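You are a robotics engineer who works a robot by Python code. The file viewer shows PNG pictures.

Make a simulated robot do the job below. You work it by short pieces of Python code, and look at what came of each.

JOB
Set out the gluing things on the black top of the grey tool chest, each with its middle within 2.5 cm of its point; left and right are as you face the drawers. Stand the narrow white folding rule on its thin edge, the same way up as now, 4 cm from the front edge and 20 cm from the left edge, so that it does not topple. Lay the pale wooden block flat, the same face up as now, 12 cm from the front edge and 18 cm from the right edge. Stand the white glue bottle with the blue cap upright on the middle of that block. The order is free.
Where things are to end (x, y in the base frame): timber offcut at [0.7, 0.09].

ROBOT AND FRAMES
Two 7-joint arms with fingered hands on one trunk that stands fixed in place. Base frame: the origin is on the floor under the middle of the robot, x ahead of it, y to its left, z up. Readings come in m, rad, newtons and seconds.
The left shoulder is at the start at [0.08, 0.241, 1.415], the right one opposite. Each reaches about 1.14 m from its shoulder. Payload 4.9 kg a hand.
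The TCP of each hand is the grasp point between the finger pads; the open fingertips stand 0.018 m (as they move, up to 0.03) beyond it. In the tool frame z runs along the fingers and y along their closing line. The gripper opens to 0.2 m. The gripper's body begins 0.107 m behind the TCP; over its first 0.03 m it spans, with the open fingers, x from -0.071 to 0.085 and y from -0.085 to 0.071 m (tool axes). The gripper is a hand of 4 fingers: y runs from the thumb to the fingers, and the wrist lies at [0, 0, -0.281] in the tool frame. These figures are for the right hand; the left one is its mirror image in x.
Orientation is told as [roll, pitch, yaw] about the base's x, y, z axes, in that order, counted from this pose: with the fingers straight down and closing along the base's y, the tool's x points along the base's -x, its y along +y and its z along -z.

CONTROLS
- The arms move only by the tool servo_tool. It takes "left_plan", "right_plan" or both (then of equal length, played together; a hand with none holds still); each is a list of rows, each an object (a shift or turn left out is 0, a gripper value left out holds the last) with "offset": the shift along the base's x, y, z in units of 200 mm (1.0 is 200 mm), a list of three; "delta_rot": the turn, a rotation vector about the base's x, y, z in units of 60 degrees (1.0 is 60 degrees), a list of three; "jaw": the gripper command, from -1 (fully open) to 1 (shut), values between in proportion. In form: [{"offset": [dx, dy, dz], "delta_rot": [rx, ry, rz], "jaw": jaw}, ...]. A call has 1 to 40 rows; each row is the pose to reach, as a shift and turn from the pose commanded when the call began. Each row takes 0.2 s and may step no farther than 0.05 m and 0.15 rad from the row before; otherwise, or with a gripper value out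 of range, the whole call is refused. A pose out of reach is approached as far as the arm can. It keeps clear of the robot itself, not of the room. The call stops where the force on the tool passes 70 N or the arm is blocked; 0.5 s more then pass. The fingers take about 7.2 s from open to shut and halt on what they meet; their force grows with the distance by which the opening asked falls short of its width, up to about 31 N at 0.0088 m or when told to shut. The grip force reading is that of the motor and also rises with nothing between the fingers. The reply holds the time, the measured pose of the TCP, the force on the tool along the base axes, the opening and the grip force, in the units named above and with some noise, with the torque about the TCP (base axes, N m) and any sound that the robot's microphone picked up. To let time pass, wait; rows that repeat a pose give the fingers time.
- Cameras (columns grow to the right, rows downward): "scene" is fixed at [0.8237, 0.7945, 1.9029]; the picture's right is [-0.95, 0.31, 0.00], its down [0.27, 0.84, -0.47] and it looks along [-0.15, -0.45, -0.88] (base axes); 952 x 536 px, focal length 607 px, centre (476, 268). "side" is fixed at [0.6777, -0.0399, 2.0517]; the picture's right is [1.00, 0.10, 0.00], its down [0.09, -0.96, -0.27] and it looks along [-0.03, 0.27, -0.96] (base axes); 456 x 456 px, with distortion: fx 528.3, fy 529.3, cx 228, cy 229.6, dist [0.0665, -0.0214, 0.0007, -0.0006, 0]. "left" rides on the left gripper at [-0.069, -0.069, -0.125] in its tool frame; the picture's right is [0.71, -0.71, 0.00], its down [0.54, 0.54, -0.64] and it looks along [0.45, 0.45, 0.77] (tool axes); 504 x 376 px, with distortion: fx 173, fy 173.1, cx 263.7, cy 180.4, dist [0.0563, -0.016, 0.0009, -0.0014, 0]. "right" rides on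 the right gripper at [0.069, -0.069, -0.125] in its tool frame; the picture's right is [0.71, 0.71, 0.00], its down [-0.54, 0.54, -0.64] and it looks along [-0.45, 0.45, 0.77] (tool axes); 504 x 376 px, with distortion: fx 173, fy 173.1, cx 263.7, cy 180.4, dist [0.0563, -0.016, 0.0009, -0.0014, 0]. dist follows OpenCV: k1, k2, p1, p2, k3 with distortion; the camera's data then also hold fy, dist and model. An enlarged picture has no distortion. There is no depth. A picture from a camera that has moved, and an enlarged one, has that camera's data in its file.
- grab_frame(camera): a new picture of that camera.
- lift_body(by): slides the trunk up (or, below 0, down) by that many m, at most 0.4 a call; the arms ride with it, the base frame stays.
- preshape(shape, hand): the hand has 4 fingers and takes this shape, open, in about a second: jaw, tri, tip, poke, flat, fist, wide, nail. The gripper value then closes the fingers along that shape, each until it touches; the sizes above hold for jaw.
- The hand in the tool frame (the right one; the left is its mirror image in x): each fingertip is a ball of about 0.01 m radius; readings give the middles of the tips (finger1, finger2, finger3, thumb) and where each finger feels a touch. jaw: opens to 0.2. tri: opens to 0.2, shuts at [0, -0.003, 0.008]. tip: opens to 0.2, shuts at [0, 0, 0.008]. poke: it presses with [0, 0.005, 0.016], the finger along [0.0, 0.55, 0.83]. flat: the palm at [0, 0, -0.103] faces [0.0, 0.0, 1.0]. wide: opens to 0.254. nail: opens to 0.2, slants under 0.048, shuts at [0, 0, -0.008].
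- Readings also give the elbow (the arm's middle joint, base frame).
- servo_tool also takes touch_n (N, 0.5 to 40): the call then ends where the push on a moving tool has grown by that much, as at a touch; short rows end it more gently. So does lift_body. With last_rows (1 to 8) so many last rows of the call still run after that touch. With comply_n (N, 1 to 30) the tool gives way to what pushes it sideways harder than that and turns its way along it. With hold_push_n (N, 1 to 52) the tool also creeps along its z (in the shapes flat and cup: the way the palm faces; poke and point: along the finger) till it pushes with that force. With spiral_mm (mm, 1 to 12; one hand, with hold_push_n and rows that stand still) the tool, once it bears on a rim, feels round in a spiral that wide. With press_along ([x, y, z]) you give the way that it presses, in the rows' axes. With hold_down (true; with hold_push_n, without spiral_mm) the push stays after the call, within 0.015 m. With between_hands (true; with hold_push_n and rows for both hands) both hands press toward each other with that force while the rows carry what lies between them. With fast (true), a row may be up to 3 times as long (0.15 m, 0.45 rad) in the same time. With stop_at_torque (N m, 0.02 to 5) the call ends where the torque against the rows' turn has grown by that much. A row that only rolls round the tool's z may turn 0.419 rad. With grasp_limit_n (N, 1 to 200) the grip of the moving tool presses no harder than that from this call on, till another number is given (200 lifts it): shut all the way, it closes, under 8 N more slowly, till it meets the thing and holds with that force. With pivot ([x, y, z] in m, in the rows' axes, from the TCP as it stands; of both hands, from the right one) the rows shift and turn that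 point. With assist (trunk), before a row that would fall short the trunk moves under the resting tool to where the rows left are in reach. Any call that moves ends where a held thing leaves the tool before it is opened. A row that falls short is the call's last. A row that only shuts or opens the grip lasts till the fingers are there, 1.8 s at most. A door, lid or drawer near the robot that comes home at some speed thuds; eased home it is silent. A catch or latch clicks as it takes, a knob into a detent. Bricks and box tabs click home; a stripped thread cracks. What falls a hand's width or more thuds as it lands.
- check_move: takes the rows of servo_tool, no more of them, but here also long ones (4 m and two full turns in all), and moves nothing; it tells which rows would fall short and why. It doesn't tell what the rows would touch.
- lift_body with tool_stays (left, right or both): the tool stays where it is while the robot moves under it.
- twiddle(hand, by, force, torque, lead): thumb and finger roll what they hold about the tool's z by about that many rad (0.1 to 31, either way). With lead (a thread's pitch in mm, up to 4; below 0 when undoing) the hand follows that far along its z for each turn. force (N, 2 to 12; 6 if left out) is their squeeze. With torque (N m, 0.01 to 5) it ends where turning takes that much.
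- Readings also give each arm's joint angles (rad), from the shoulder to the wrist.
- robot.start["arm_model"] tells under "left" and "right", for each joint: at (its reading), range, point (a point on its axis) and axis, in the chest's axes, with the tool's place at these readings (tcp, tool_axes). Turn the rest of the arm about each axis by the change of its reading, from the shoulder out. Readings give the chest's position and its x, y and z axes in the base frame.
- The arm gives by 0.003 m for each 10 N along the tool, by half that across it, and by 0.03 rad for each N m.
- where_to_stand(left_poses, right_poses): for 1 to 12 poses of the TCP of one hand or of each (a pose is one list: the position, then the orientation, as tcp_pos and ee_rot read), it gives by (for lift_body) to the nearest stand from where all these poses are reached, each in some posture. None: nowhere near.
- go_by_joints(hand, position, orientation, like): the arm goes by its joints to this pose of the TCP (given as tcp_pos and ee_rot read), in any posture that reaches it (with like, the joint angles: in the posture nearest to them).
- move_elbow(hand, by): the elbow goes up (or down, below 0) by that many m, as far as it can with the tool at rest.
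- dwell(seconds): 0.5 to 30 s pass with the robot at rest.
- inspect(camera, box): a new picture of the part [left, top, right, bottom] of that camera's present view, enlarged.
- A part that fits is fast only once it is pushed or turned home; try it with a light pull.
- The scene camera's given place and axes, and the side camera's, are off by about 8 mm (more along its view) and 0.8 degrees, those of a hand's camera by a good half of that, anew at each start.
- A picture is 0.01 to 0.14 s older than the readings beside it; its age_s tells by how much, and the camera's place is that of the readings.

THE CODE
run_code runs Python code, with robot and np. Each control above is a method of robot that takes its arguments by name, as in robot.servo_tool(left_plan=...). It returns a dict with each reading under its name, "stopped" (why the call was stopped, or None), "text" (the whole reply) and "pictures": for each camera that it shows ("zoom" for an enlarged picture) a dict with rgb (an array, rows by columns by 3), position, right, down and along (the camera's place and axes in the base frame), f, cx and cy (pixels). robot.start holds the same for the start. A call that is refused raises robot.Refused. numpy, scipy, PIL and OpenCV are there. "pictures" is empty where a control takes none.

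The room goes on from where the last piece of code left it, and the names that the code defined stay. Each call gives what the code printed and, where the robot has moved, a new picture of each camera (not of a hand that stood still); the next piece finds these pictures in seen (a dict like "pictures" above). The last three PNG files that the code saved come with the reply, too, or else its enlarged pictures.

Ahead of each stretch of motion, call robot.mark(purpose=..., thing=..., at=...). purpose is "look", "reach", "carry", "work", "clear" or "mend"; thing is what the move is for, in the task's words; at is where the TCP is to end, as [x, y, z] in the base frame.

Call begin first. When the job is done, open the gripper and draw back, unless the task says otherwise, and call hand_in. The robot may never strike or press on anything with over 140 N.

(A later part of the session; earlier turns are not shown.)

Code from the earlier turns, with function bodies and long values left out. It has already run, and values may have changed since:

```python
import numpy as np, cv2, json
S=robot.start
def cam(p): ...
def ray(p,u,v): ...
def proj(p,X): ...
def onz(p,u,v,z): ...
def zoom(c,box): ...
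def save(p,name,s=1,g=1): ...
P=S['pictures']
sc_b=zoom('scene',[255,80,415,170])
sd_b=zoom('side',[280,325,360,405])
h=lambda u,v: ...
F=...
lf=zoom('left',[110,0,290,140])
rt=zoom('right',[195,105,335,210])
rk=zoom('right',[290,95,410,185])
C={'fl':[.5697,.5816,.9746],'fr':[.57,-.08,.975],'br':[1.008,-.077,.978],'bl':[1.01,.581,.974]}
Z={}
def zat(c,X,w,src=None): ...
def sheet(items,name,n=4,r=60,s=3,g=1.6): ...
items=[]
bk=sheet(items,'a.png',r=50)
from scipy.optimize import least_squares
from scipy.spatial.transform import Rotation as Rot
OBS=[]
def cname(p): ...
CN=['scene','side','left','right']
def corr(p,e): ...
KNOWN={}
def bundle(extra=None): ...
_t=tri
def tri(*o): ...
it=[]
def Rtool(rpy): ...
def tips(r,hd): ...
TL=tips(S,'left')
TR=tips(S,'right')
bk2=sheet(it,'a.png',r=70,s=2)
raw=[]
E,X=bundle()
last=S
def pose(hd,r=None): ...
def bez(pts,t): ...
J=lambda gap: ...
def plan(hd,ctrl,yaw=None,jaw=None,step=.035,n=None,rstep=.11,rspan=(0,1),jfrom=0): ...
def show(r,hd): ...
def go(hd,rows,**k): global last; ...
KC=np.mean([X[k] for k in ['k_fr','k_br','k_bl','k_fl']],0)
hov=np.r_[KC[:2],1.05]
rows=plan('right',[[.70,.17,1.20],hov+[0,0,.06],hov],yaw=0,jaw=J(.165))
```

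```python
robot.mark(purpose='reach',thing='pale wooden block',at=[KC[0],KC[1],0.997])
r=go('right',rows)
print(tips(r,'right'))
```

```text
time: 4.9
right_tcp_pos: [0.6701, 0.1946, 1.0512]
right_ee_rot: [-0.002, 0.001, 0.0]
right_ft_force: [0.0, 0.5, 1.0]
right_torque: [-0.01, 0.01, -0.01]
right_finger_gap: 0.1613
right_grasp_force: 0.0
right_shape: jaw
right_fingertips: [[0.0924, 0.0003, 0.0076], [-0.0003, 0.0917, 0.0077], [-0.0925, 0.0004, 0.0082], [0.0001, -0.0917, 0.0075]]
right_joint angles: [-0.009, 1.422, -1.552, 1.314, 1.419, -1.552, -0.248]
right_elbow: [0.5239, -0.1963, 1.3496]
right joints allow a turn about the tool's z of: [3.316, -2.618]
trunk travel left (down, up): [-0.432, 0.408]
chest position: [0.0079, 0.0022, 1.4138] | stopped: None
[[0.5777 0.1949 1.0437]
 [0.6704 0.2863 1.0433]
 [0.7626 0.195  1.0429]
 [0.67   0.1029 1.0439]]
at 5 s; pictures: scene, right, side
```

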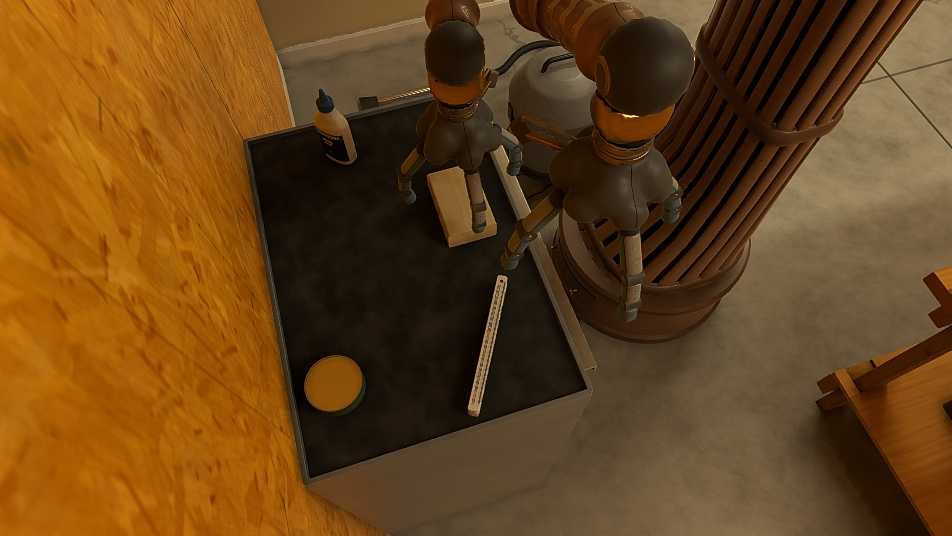

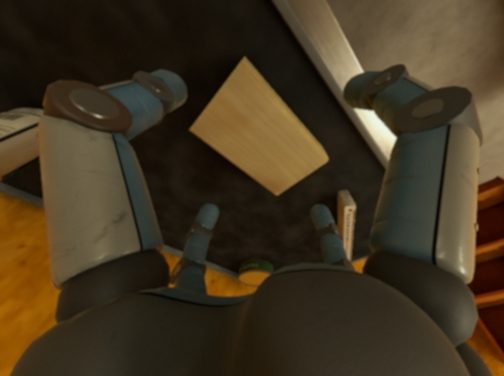

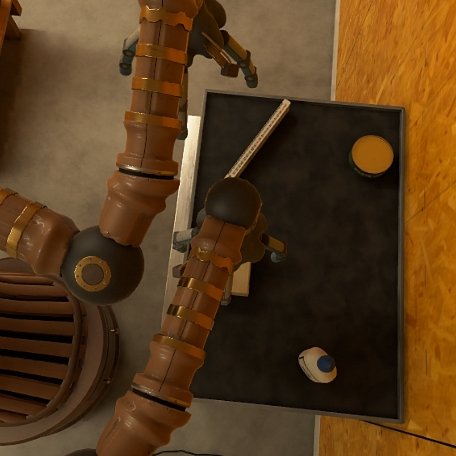

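```python
p=zoom('right',[140,35,380,215]);q=corr(p,E['right']);a=cv2.resize(p['rgb'],None,fx=2,fy=2,interpolation=cv2.INTER_CUBIC)
for k in ['k_fr','k_br','k_bl','k_fl']:
    u,v=proj(q,X[k])[0]*2+.5;print(k,u,v);cv2.circle(a,(int(u),int(v)),3,(0,255,0),1)
save(a,'a.png',g=1.3);rk2=p
save(zoom('scene',[370,110,560,250]),'b.png',g=1.5)
```

```text
k_fr 422.41755823215703 104.25762608751836
k_br 201.97324528263334 399.18951300601884
k_bl 569.2163068669099 673.7658641198542
k_fl 796.0106413644006 520.9368458517249
at 5 s; pictures: a.png, b.png
```

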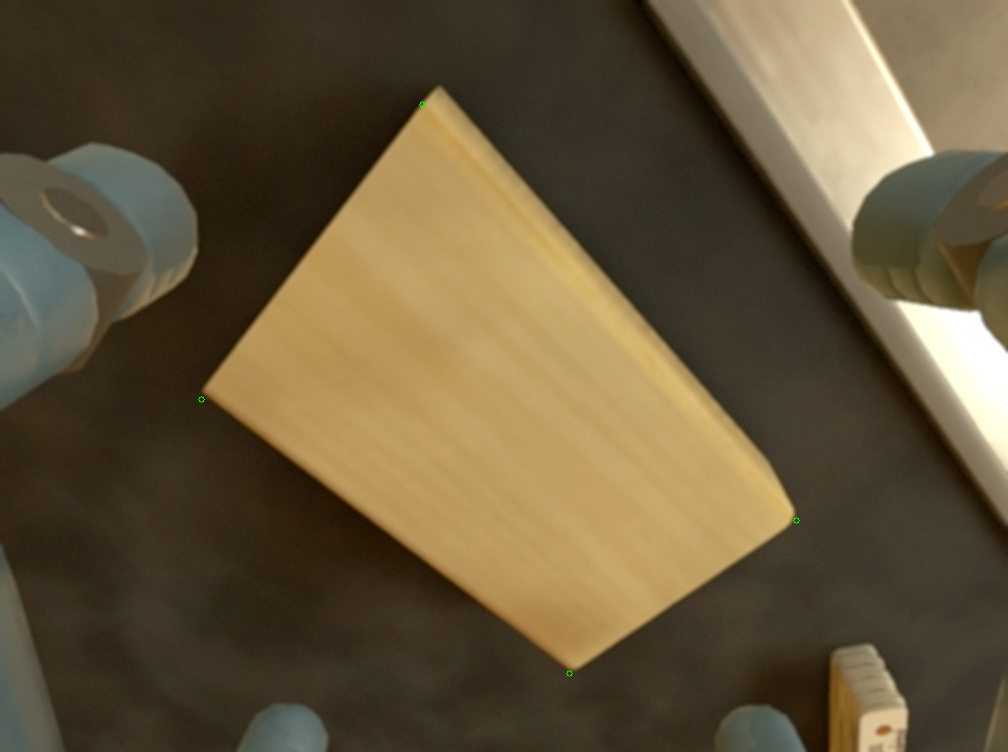

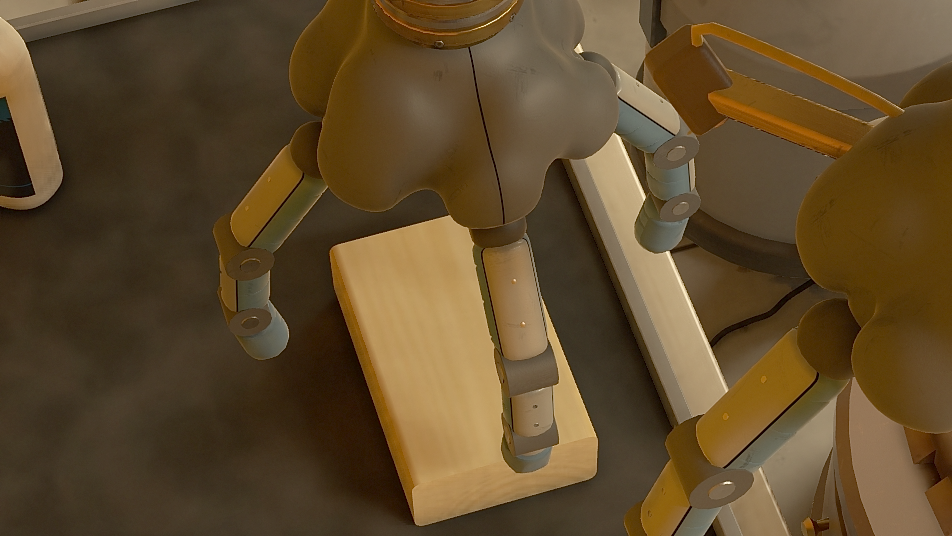

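```python
G=np.array([.6715,.1945,.990])
r=go('right',plan('right',[G],yaw=0,step=.02),touch_n=6)
if r['stopped'] is None:
    r=go('right',[{'jaw':1}]*2,grasp_limit_n=16)
print(tips(r,'right'))
```

```text
time: 7.8
right_tcp_pos: [0.6712, 0.1936, 0.9885]
right_ee_rot: [-0.002, 0.003, 0.0]
right_ft_force: [0.7, 0.1, -0.3]
right_torque: [0.03, -0.01, 0.01]
right_finger_gap: 0.1613
right_grasp_force: 0.0
right_shape: jaw
right_fingertips: [[0.0924, 0.0003, 0.0076], [-0.0003, 0.0917, 0.0077], [-0.0925, 0.0004, 0.0082], [0.0001, -0.0917, 0.0075]]
right_joint angles: [-0.019, 1.353, -1.593, 1.269, 1.367, -1.485, -0.272]
right_elbow: [0.5165, -0.192, 1.3157]
right joints allow a turn about the tool's z of: [3.316, -2.618]
trunk travel left (down, up): [-0.432, 0.408]
chest position: [0.0087, 0.002, 1.4157] | stopped: None
time: 11.6
right_tcp_pos: [0.6711, 0.1936, 0.9882]
right_ee_rot: [-0.002, 0.001, 0.0]
right_ft_force: [0.1, -0.7, -0.3]
right_mean force: [0.01, 0.16, 0.0]
right_torque: [0.01, -0.01, -0.05]
right_finger_gap: 0.1159
right_grasp_force: 15.7
right_shape: jaw
right_fingertips: [[0.0496, 0.0002, 0.0078], [-0.0001, 0.078, 0.0078], [-0.0528, 0.0002, 0.008], [0.0003, -0.0754, 0.0084]]
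right_touch: [[0.0433, -0.0002, 0.0086], [-0.0003, 0.0716, 0.0085], [-0.0454, -0.0002, 0.0083], [0.0002, -0.0693, 0.0073]]
right_joint angles: [-0.017, 1.353, -1.593, 1.271, 1.365, -1.484, -0.271]
right_elbow: [0.5166, -0.1915, 1.3187]
right joints allow a turn about the tool's z of: [3.316, -2.618]
trunk travel left (down, up): [-0.432, 0.408]
chest position: [0.0087, 0.002, 1.4157] | stopped: None
[[0.6215 0.1938 0.9804]
 [0.6712 0.2716 0.9802]
 [0.7239 0.1938 0.9801]
 [0.6708 0.1182 0.98  ]]
at 12 s; pictures: scene, right, side
```

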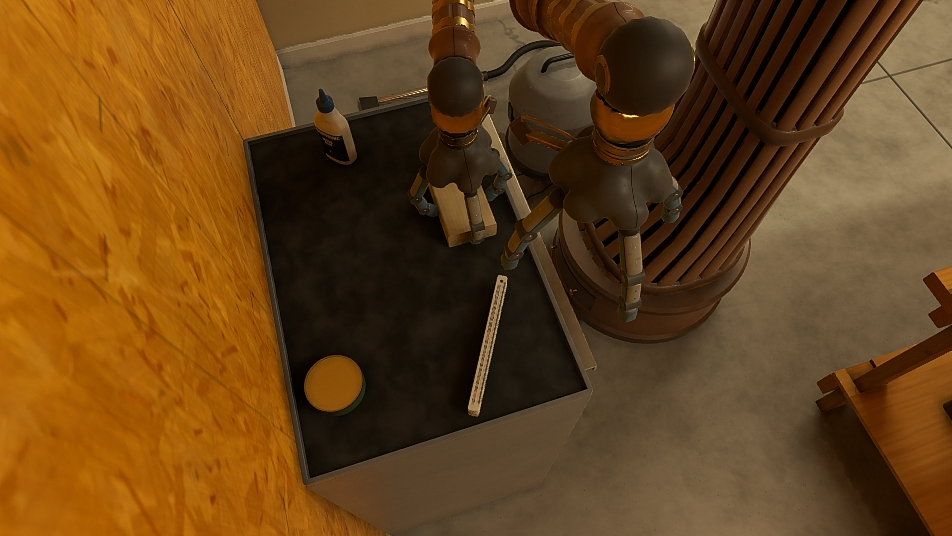

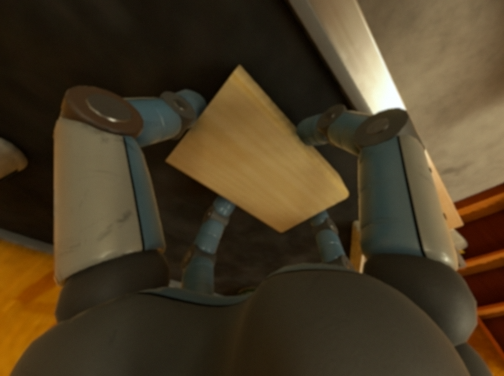

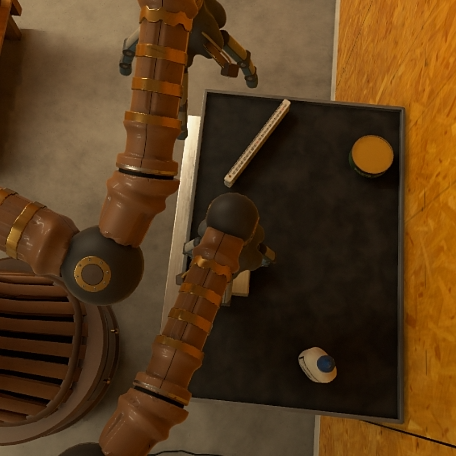

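```python
T=np.array([.6987,.0892,.9882])
robot.mark(purpose='carry',thing='pale wooden block',at=T.tolist())
p0=pose('right')[0]
r=go('right',plan('right',[p0+[0,0,.055],T+[0,0,.06],T+[0,0,.010]],yaw=0,step=.022))
if r['stopped'] is None:
    r=go('right',[{'offset':[0,0,-.002*i/.2]} for i in range(1,8)],touch_n=2.5)
```

```text
time: 14.1
right_tcp_pos: [0.7014, 0.0905, 1.0175]
right_ee_rot: [0.009, -0.001, 0.0]
right_ft_force: [0.1, 0.4, 9.4]
right_torque: [0.09, -0.01, -0.01]
right_finger_gap: 0.0599
right_grasp_force: 0.1
right_shape: jaw
right_fingertips: [[0.0281, -0.0001, 0.008], [0.0003, 0.043, 0.0078], [-0.0283, 0.0005, 0.0078], [-0.0002, -0.0467, 0.008]]
right_touch: [[0.026, -0.0029, 0.0186], [-0.0011, 0.0425, 0.0201], [-0.0266, -0.0036, 0.0188], -]
right_joint angles: [0.199, 1.386, -1.599, 1.424, 1.389, -1.506, -0.339]
right_elbow: [0.5208, -0.2851, 1.3305]
right joints allow a turn about the tool's z of: [3.665, -2.618]
trunk travel left (down, up): [-0.432, 0.408]
chest position: [0.0062, 0.0015, 1.4145]
stopped in row 10 (right hand): the held thing left the tool; the commanded pose is now the measured one | stopped: stopped in row 10 (right hand): the held thing left the tool; the commanded pose is now the measured one
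at 14 s; pictures: scene, right, side
```

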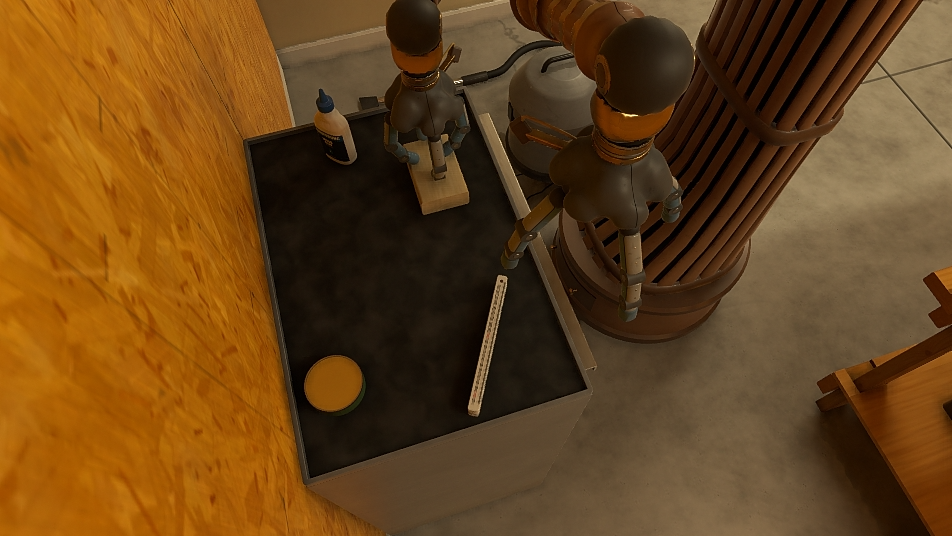

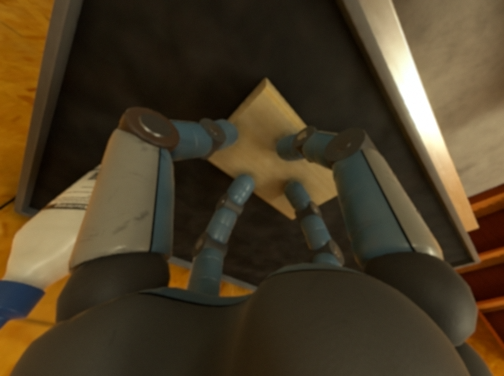

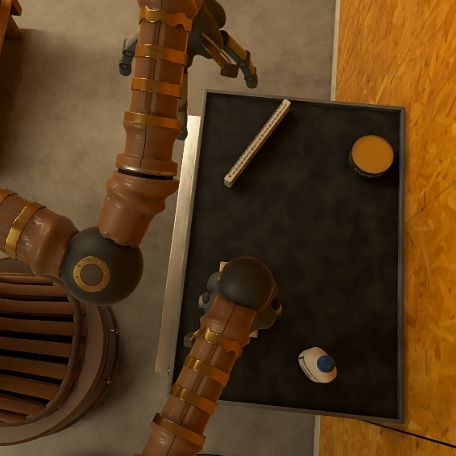

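```python
a1=zoom('scene',[350,125,520,221]);a2=zoom('side',[195,245,290,350]);a3=zoom('right',[160,65,380,230])
save(a1,'a.png',g=1.5);save(a2,'b.png',s=2,g=1.5);save(a3,'c.png',s=2,g=1.4)
```

```text
at 14 s; pictures: a.png, b.png, c.png
```

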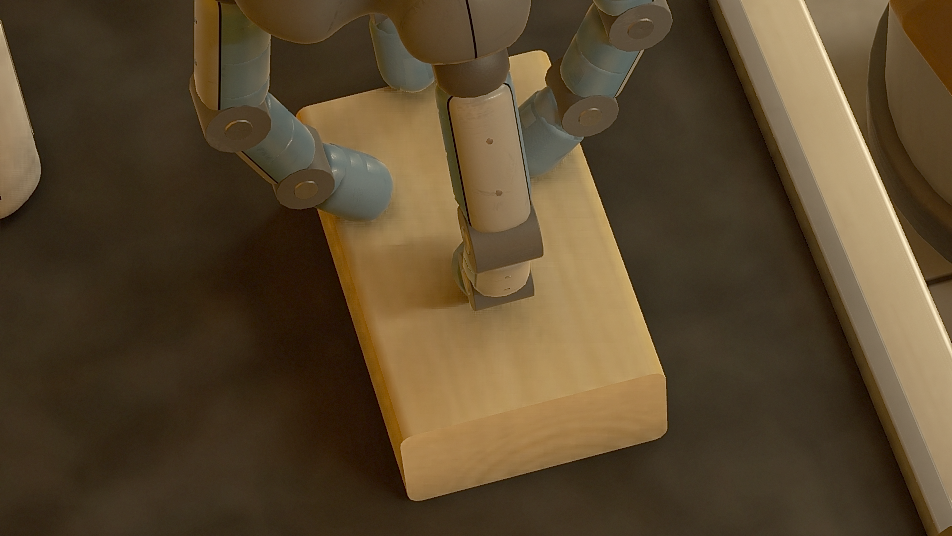

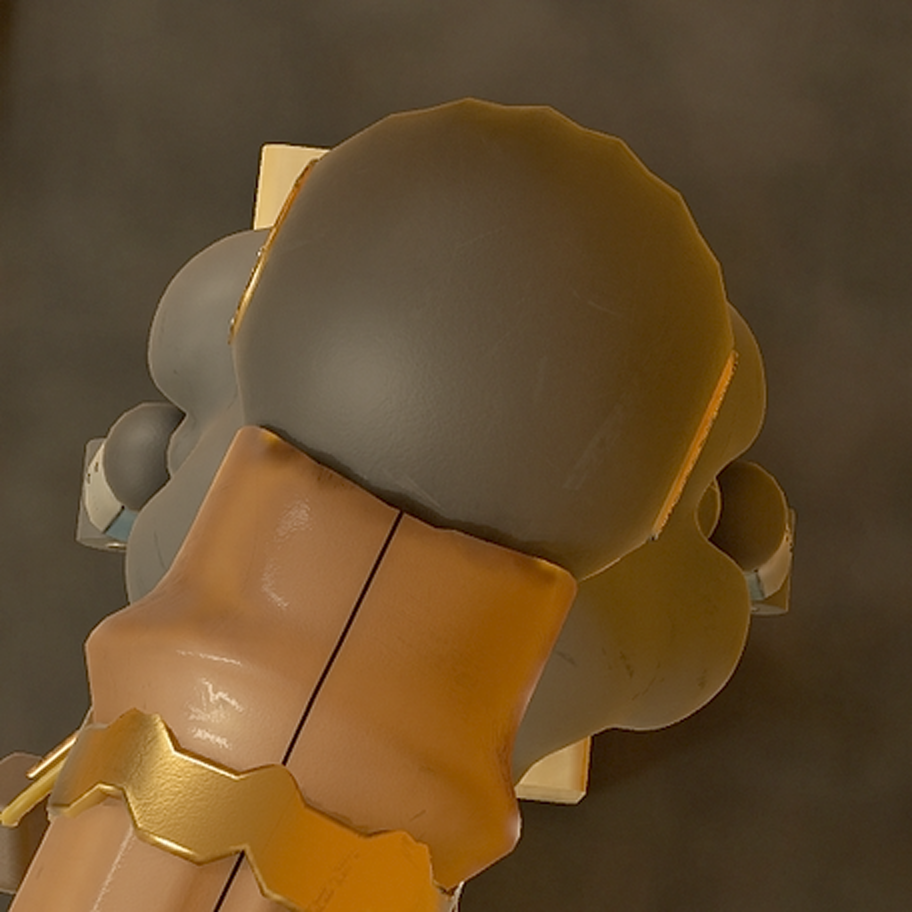

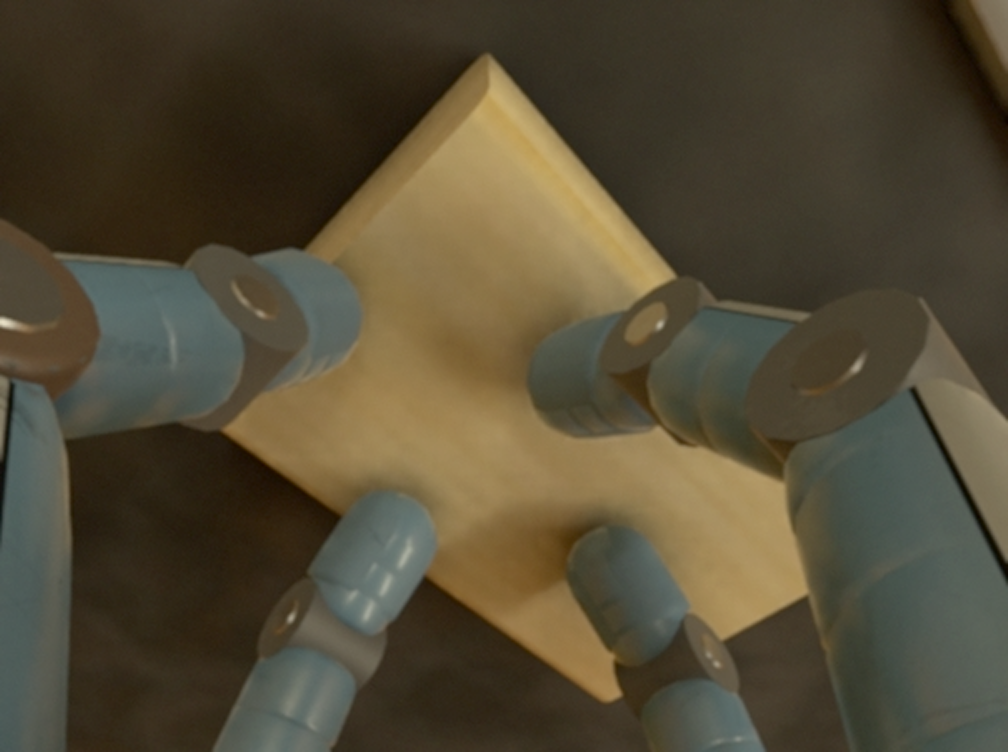

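```python
q=corr(a1,E['scene'])
c=np.array([onz(q,u,v,.9958) for u,v in [(547,49),(297,109),(401,440),(665,372)]]);print(c,c.mean(0))
q3=corr(a3,E['right']);print(onz(q3,*h(487,95),.9958),onz(q3,*h(607,704),.9958),onz(corr(a2,E['side']),*h(262,143),.9958))
# bottle: overlay a model
qs=corr(sc_b,E['scene']);qd=corr(sd_b,E['side']);qr=corr(rt,E['right'])
B=X['btip'][:2]
def ring(z,a,b,yaw,n=2.8):
    t=np.linspace(0,2*np.pi,80);x=a*np.sign(np.cos(t))*abs(np.cos(t))**(2/n);y=b*np.sign(np.sin(t))*abs(np.sin(t))**(2/n)
    return np.c_[B[0]+x*np.cos(yaw)-y*np.sin(yaw),B[1]+x*np.sin(yaw)+y*np.cos(yaw),np.full(80,z)]
def over(q,rings,name,s):
    a=cv2.resize(q['rgb'],None,fx=s,fy=s,interpolation=cv2.INTER_CUBIC)
    for R in rings: cv2.polylines(a,[np.round((proj(q,R)+.5)*s-.5).astype(np.int32)],True,(0,255,0),1)
    save(a,name,g=1.4)
by=np.radians(-52)
rings=[ring(z,.035,.021,by) for z in (.961,1.055)]+[ring(z,.0165,.0165,0,2) for z in (1.088,1.1055)]
over(qs,rings,'a.png',1);over(qd,rings,'b.png',2);over(qr,rings,'c.png',2)
```

```text
[[0.6526 0.0449 0.9958]
 [0.7405 0.0438 0.9958]
 [0.7423 0.1842 0.9958]
 [0.6541 0.185  0.9958]] [0.6973 0.1145 0.9958]
[0.6525 0.0423 0.9958] [0.7403 0.182  0.9958] [0.6535 0.1846 0.9958]
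at 14 s; pictures: a.png, b.png, c.png
```

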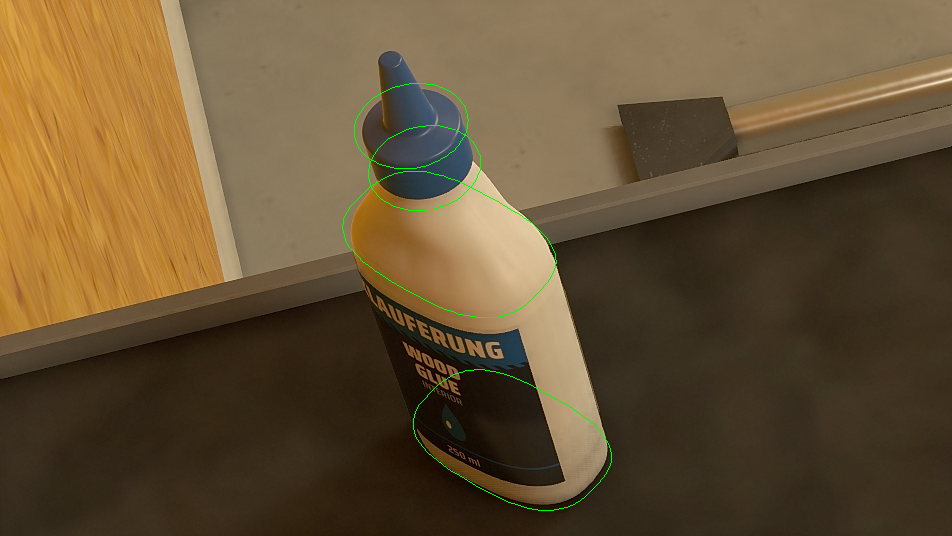

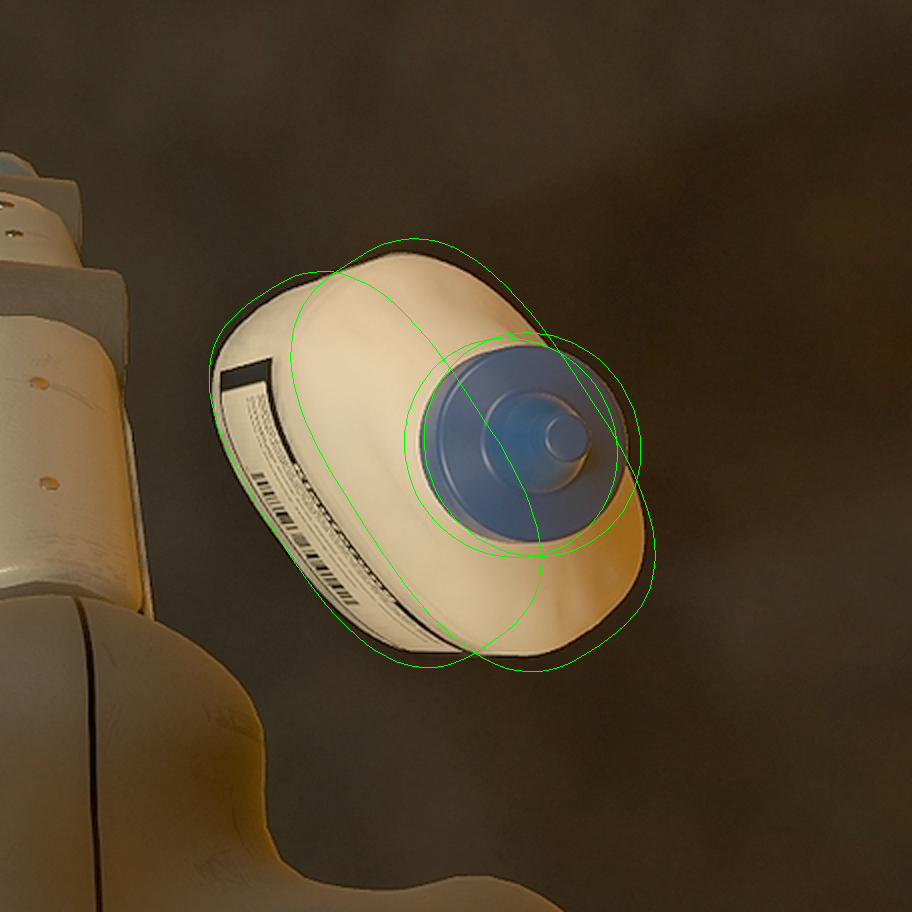

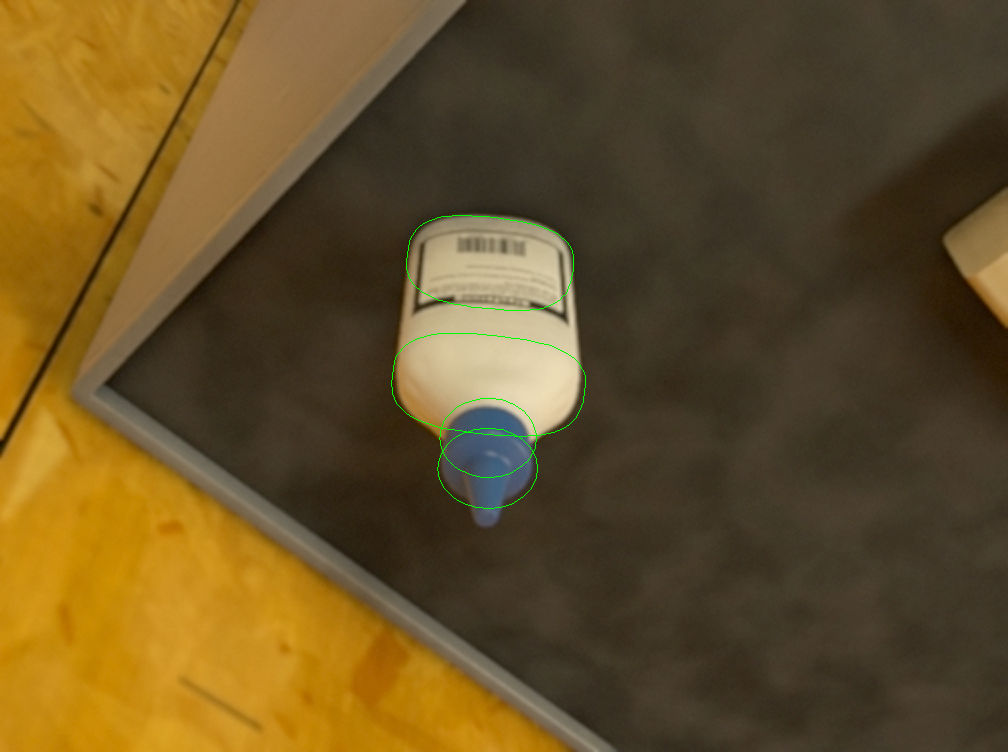

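```python
G=np.array([.6975,.1143,.9835])
robot.mark(purpose='mend',thing='pale wooden block',at=G.tolist())
p0=pose('right')[0]
rows=plan('right',[p0+[0,0,.02],[G[0],G[1],1.035],[G[0],G[1],1.026]],yaw=0,jaw=J(.165),n=12,jfrom=.06)
rows.insert(0,{'offset':[0,0,.004/.2]})
rows=[rows[0]]+rows[3:]+[rows[-1]]
r=go('right',rows)
```

```text
time: 16.9
right_tcp_pos: [0.6965, 0.1147, 1.0216]
right_ee_rot: [-0.006, 0.004, 0.0]
right_ft_force: [0.1, 0.3, -0.3]
right_torque: [0.02, -0.01, 0.01]
right_finger_gap: 0.1624
right_grasp_force: 0.0
right_shape: jaw
right_fingertips: [[0.0917, 0.0004, 0.0075], [0.0007, 0.0918, 0.0083], [-0.093, 0.0003, 0.0079], [-0.001, -0.092, 0.0078]]
right_joint angles: [0.143, 1.388, -1.585, 1.386, 1.391, -1.527, -0.323]
right_elbow: [0.5201, -0.2649, 1.3325]
right joints allow a turn about the tool's z of: [3.491, -2.618]
trunk travel left (down, up): [-0.432, 0.408]
chest position: [0.0077, 0.0007, 1.4148] | stopped: None
at 17 s; pictures: scene, right, side
```

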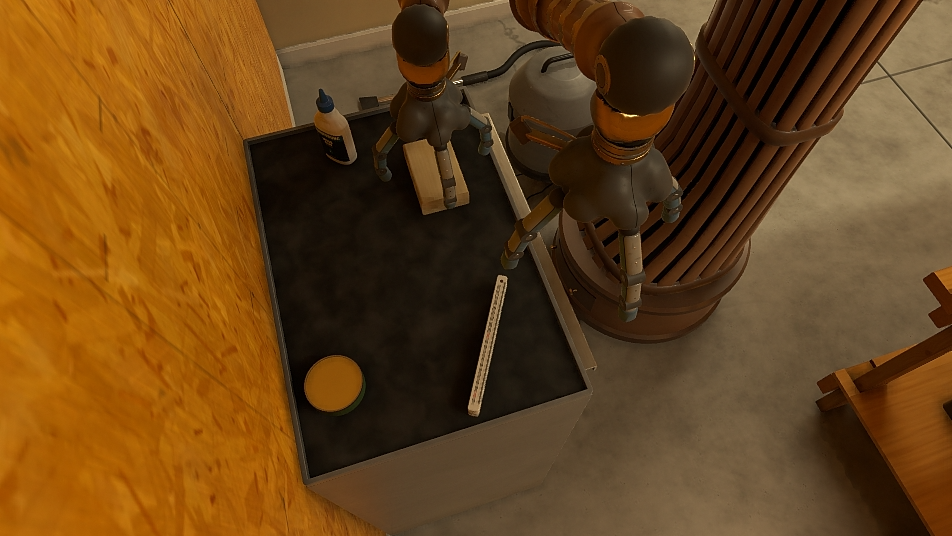

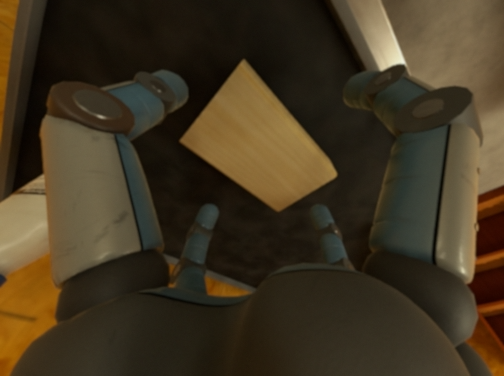

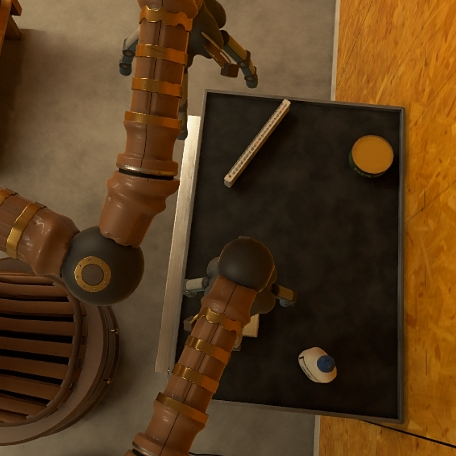

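```python
G=np.array([.6975,.1143,.9825])
r=go('right',plan('right',[G],yaw=0,step=.02),touch_n=5)
if r['stopped'] is None:
    r=go('right',[{'jaw':1}]*2,grasp_limit_n=200)
print(tips(r,'right'))
save(zoom('scene',[350,125,520,221]),'a.png',g=1.5);save(zoom('right',[140,50,380,230]),'b.png',s=2,g=1.4)
```

```text
time: 18.8
right_tcp_pos: [0.6988, 0.1142, 0.9813]
right_ee_rot: [0.002, -0.005, 0.0]
right_ft_force: [0.0, -0.5, -0.4]
right_torque: [-0.03, -0.01, 0.01]
right_finger_gap: 0.1624
right_grasp_force: 0.0
right_shape: jaw
right_fingertips: [[0.0917, 0.0004, 0.0075], [0.0007, 0.0918, 0.0083], [-0.093, 0.0003, 0.0079], [-0.001, -0.092, 0.0078]]
right_joint angles: [0.141, 1.349, -1.623, 1.363, 1.353, -1.471, -0.332]
right_elbow: [0.517, -0.2583, 1.3128]
right joints allow a turn about the tool's z of: [3.491, -2.618]
trunk travel left (down, up): [-0.432, 0.408]
chest position: [0.0081, 0.0001, 1.4152] | stopped: None
time: 22.4
right_tcp_pos: [0.6985, 0.114, 0.9811]
right_ee_rot: [0.002, -0.005, 0.0]
right_ft_force: [-0.8, -0.4, 0.3]
right_mean force: [-0.07, -0.1, -0.06]
right_torque: [-0.03, -0.03, -0.01]
right_finger_gap: 0.1151
right_grasp_force: 31.7
right_shape: jaw
right_fingertips: [[0.0499, -0.0006, 0.0081], [0.0001, 0.0759, 0.0086], [-0.0526, -0.0002, 0.0083], [0.0, -0.0758, 0.008]]
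right_touch: [[0.0437, 0.0004, 0.0084], [0.0001, 0.0698, 0.0082], [-0.045, 0.0003, 0.0079], [0.0001, -0.07, 0.0074]]
right_joint angles: [0.141, 1.347, -1.623, 1.365, 1.353, -1.471, -0.33]
right_elbow: [0.517, -0.2583, 1.3128]
right joints allow a turn about the tool's z of: [3.491, -2.618]
trunk travel left (down, up): [-0.432, 0.408]
chest position: [0.0081, 0.0, 1.4152] | stopped: None
[[0.6486 0.1134 0.9727]
 [0.6984 0.1899 0.9727]
 [0.7511 0.1138 0.9731]
 [0.6985 0.0382 0.9729]]
at 22 s; pictures: scene, right, side, a.png, b.png
```

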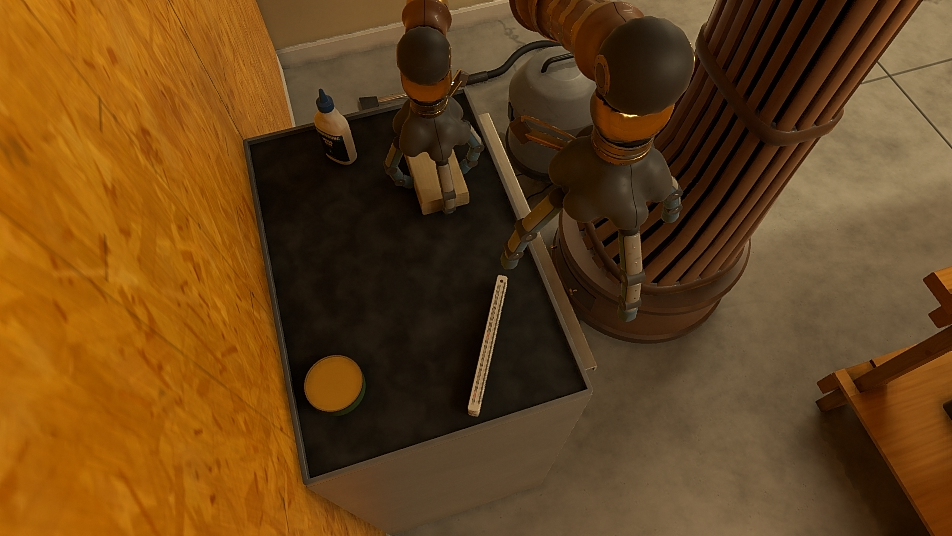

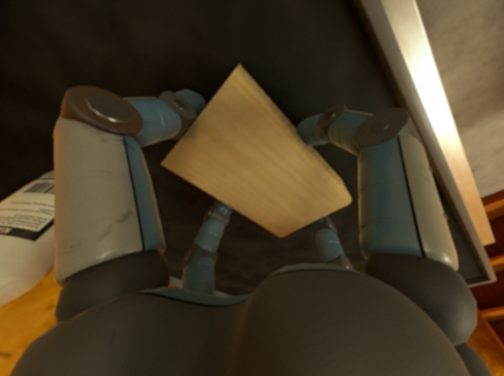

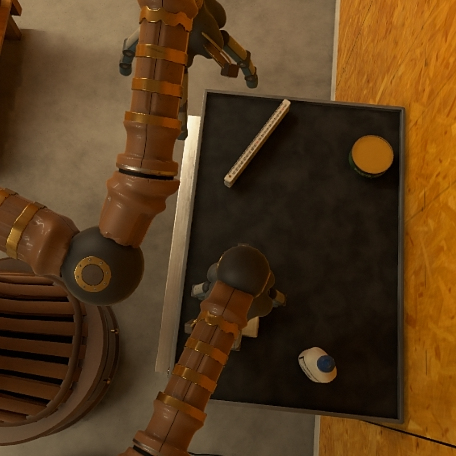

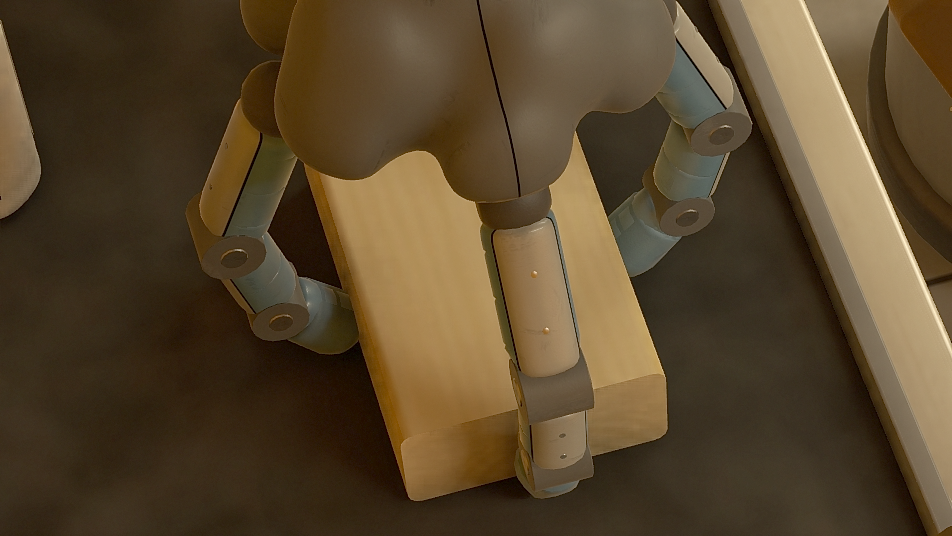

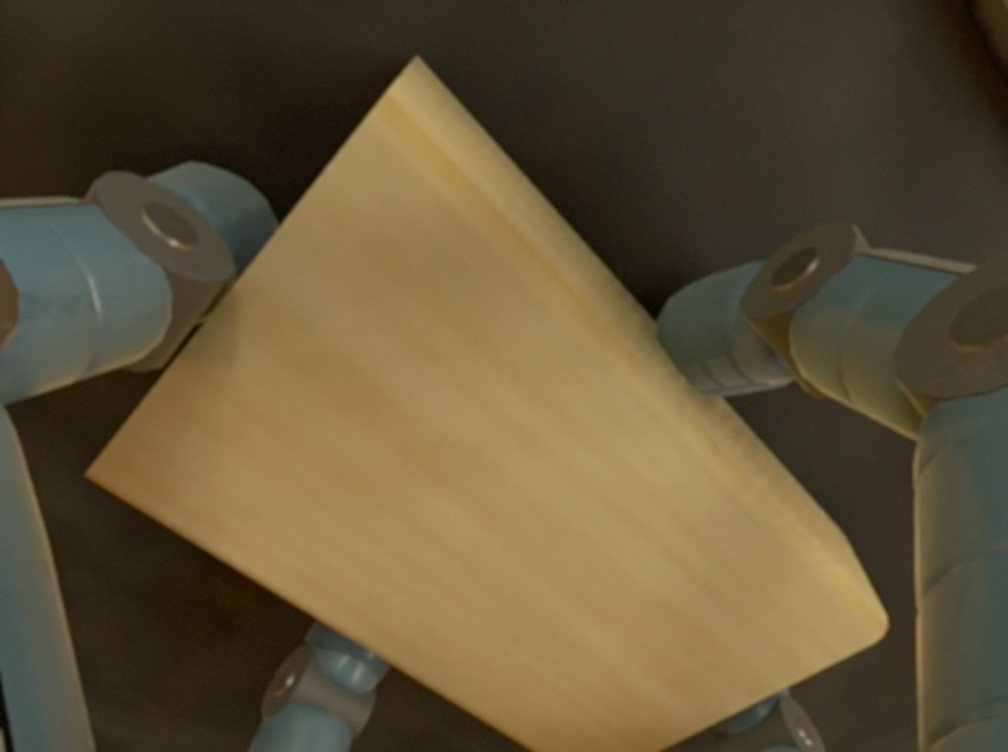

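```python
p0=pose('right')[0];T=p0+[.0015,-.024,0]
robot.mark(purpose='mend',thing='pale wooden block',at=T.tolist())
r=go('right',plan('right',[p0+[0,0,.012],T+[0,0,.012],T+[0,0,.006]],n=6))
save(zoom('scene',[350,125,520,221]),'a.png',g=1.5);save(zoom('right',[140,50,380,230]),'b.png',s=2,g=1.4)
```

```text
time: 24.1
right_tcp_pos: [0.6986, 0.091, 0.9877]
right_ee_rot: [0.002, -0.005, 0.0]
right_ft_force: [-0.1, 0.4, -1.9]
right_torque: [0.0, 0.03, 0.0]
right_finger_gap: 0.1151
right_grasp_force: 30.4
right_shape: jaw
right_fingertips: [[0.0499, -0.0006, 0.0081], [0.0001, 0.0759, 0.0086], [-0.0526, -0.0002, 0.0083], [0.0, -0.0758, 0.008]]
right_touch: [[0.0442, 0.0008, 0.0081], [-0.0002, 0.0704, 0.008], [-0.0438, -0.0004, 0.0076], [0.0002, -0.0703, 0.0082]]
right_joint angles: [0.194, 1.349, -1.618, 1.41, 1.349, -1.485, -0.339]
right_elbow: [0.5159, -0.2843, 1.3158]
right joints allow a turn about the tool's z of: [3.491, -2.618]
trunk travel left (down, up): [-0.432, 0.408]
chest position: [0.0082, 0.0, 1.4152] | stopped: None
at 24 s; pictures: scene, right, side, a.png, b.png
```

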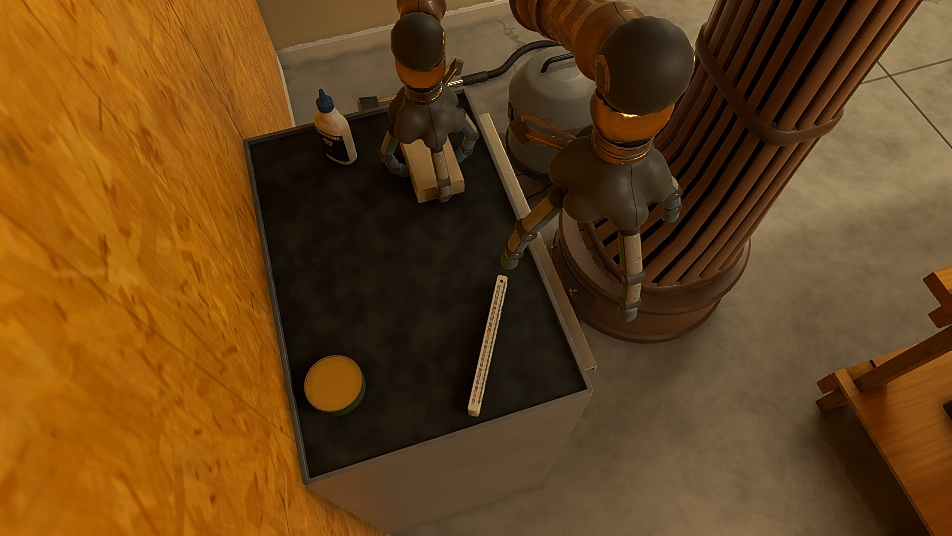

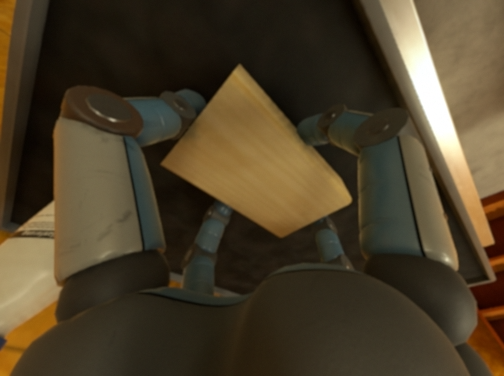

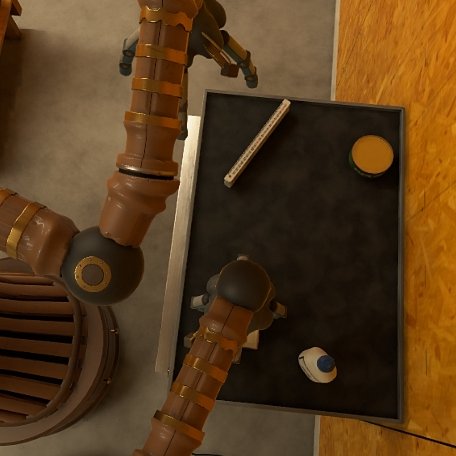

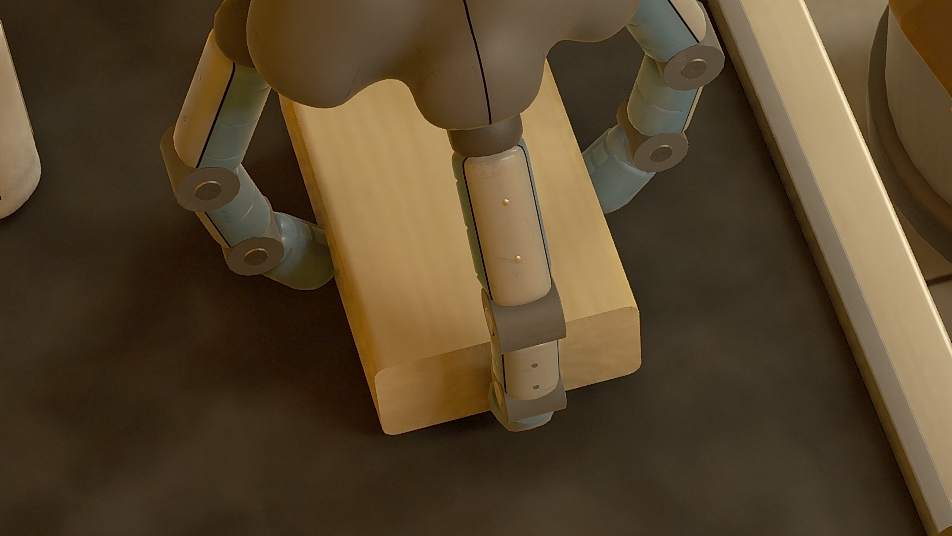

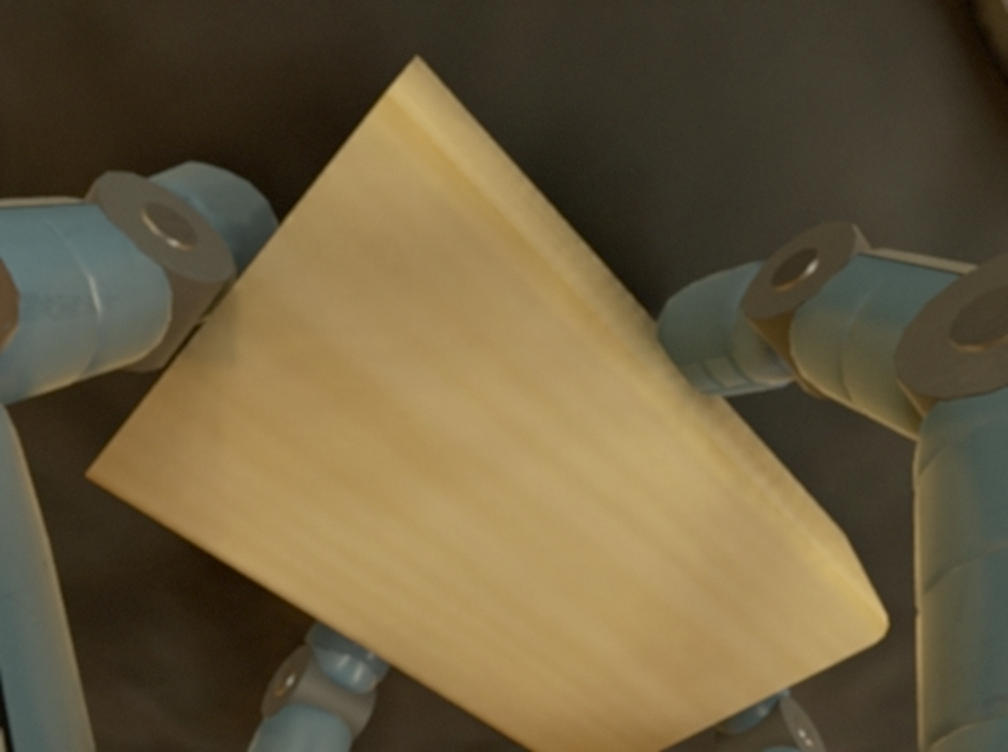

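```python
r=go('right',[{'offset':[0,0,-.002*i/.2]} for i in range(1,6)],touch_n=2.5)
if r['right_tcp_pos'][2]<.983:
    robot.mark(purpose='clear',thing='pale wooden block',at=[.70,.09,1.04])
    r=go('right',[{'jaw':J(.165)}])
```

```text
time: 25.7
right_tcp_pos: [0.6989, 0.0905, 0.9816]
right_ee_rot: [0.002, -0.005, 0.0]
right_ft_force: [0.2, -0.2, -2.2]
right_torque: [0.05, 0.01, 0.02]
right_finger_gap: 0.1151
right_grasp_force: 30.7
right_shape: jaw
right_fingertips: [[0.0499, -0.0006, 0.0081], [0.0001, 0.0759, 0.0086], [-0.0526, -0.0002, 0.0083], [0.0, -0.0758, 0.008]]
right_touch: [[0.0441, 0.0003, 0.0082], [0.0001, 0.0703, 0.0081], [-0.0453, 0.0001, 0.0083], [0.0002, -0.07, 0.0079]]
right_joint angles: [0.192, 1.34, -1.621, 1.407, 1.34, -1.48, -0.34]
right_elbow: [0.5182, -0.2837, 1.3126]
right joints allow a turn about the tool's z of: [3.491, -2.618]
trunk travel left (down, up): [-0.433, 0.407]
chest position: [0.0083, 0.0, 1.4152]
stopped in row 5 (right hand): the force on the tool changed by as much as was asked; the commanded pose now lies on the row's line, as far along as the tool got | stopped: stopped in row 5 (right hand): the force on the tool changed by as much as was asked; the commanded pose now lies on the row's line, as far along as the tool got
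time: 27.6
right_tcp_pos: [0.6988, 0.0904, 0.9816]
right_ee_rot: [0.002, -0.005, 0.0]
right_ft_force: [-0.5, -0.5, 0.5]
right_mean force: [-0.03, -0.25, -0.05]
right_torque: [-0.02, -0.03, 0.04]
right_finger_gap: 0.1667
right_grasp_force: 0.1
right_shape: jaw
right_fingertips: [[0.0912, 0.0003, 0.0085], [0.0005, 0.0929, 0.0076], [-0.0916, 0.0004, 0.0089], [-0.0001, -0.0919, 0.0077]]
right_joint angles: [0.192, 1.34, -1.621, 1.407, 1.34, -1.48, -0.342]
right_elbow: [0.5182, -0.2837, 1.3126]
right joints allow a turn about the tool's z of: [3.491, -2.618]
trunk travel left (down, up): [-0.433, 0.407]
chest position: [0.0079, -0.0001, 1.4152] | stopped: None
at 28 s; pictures: scene, right, side
```

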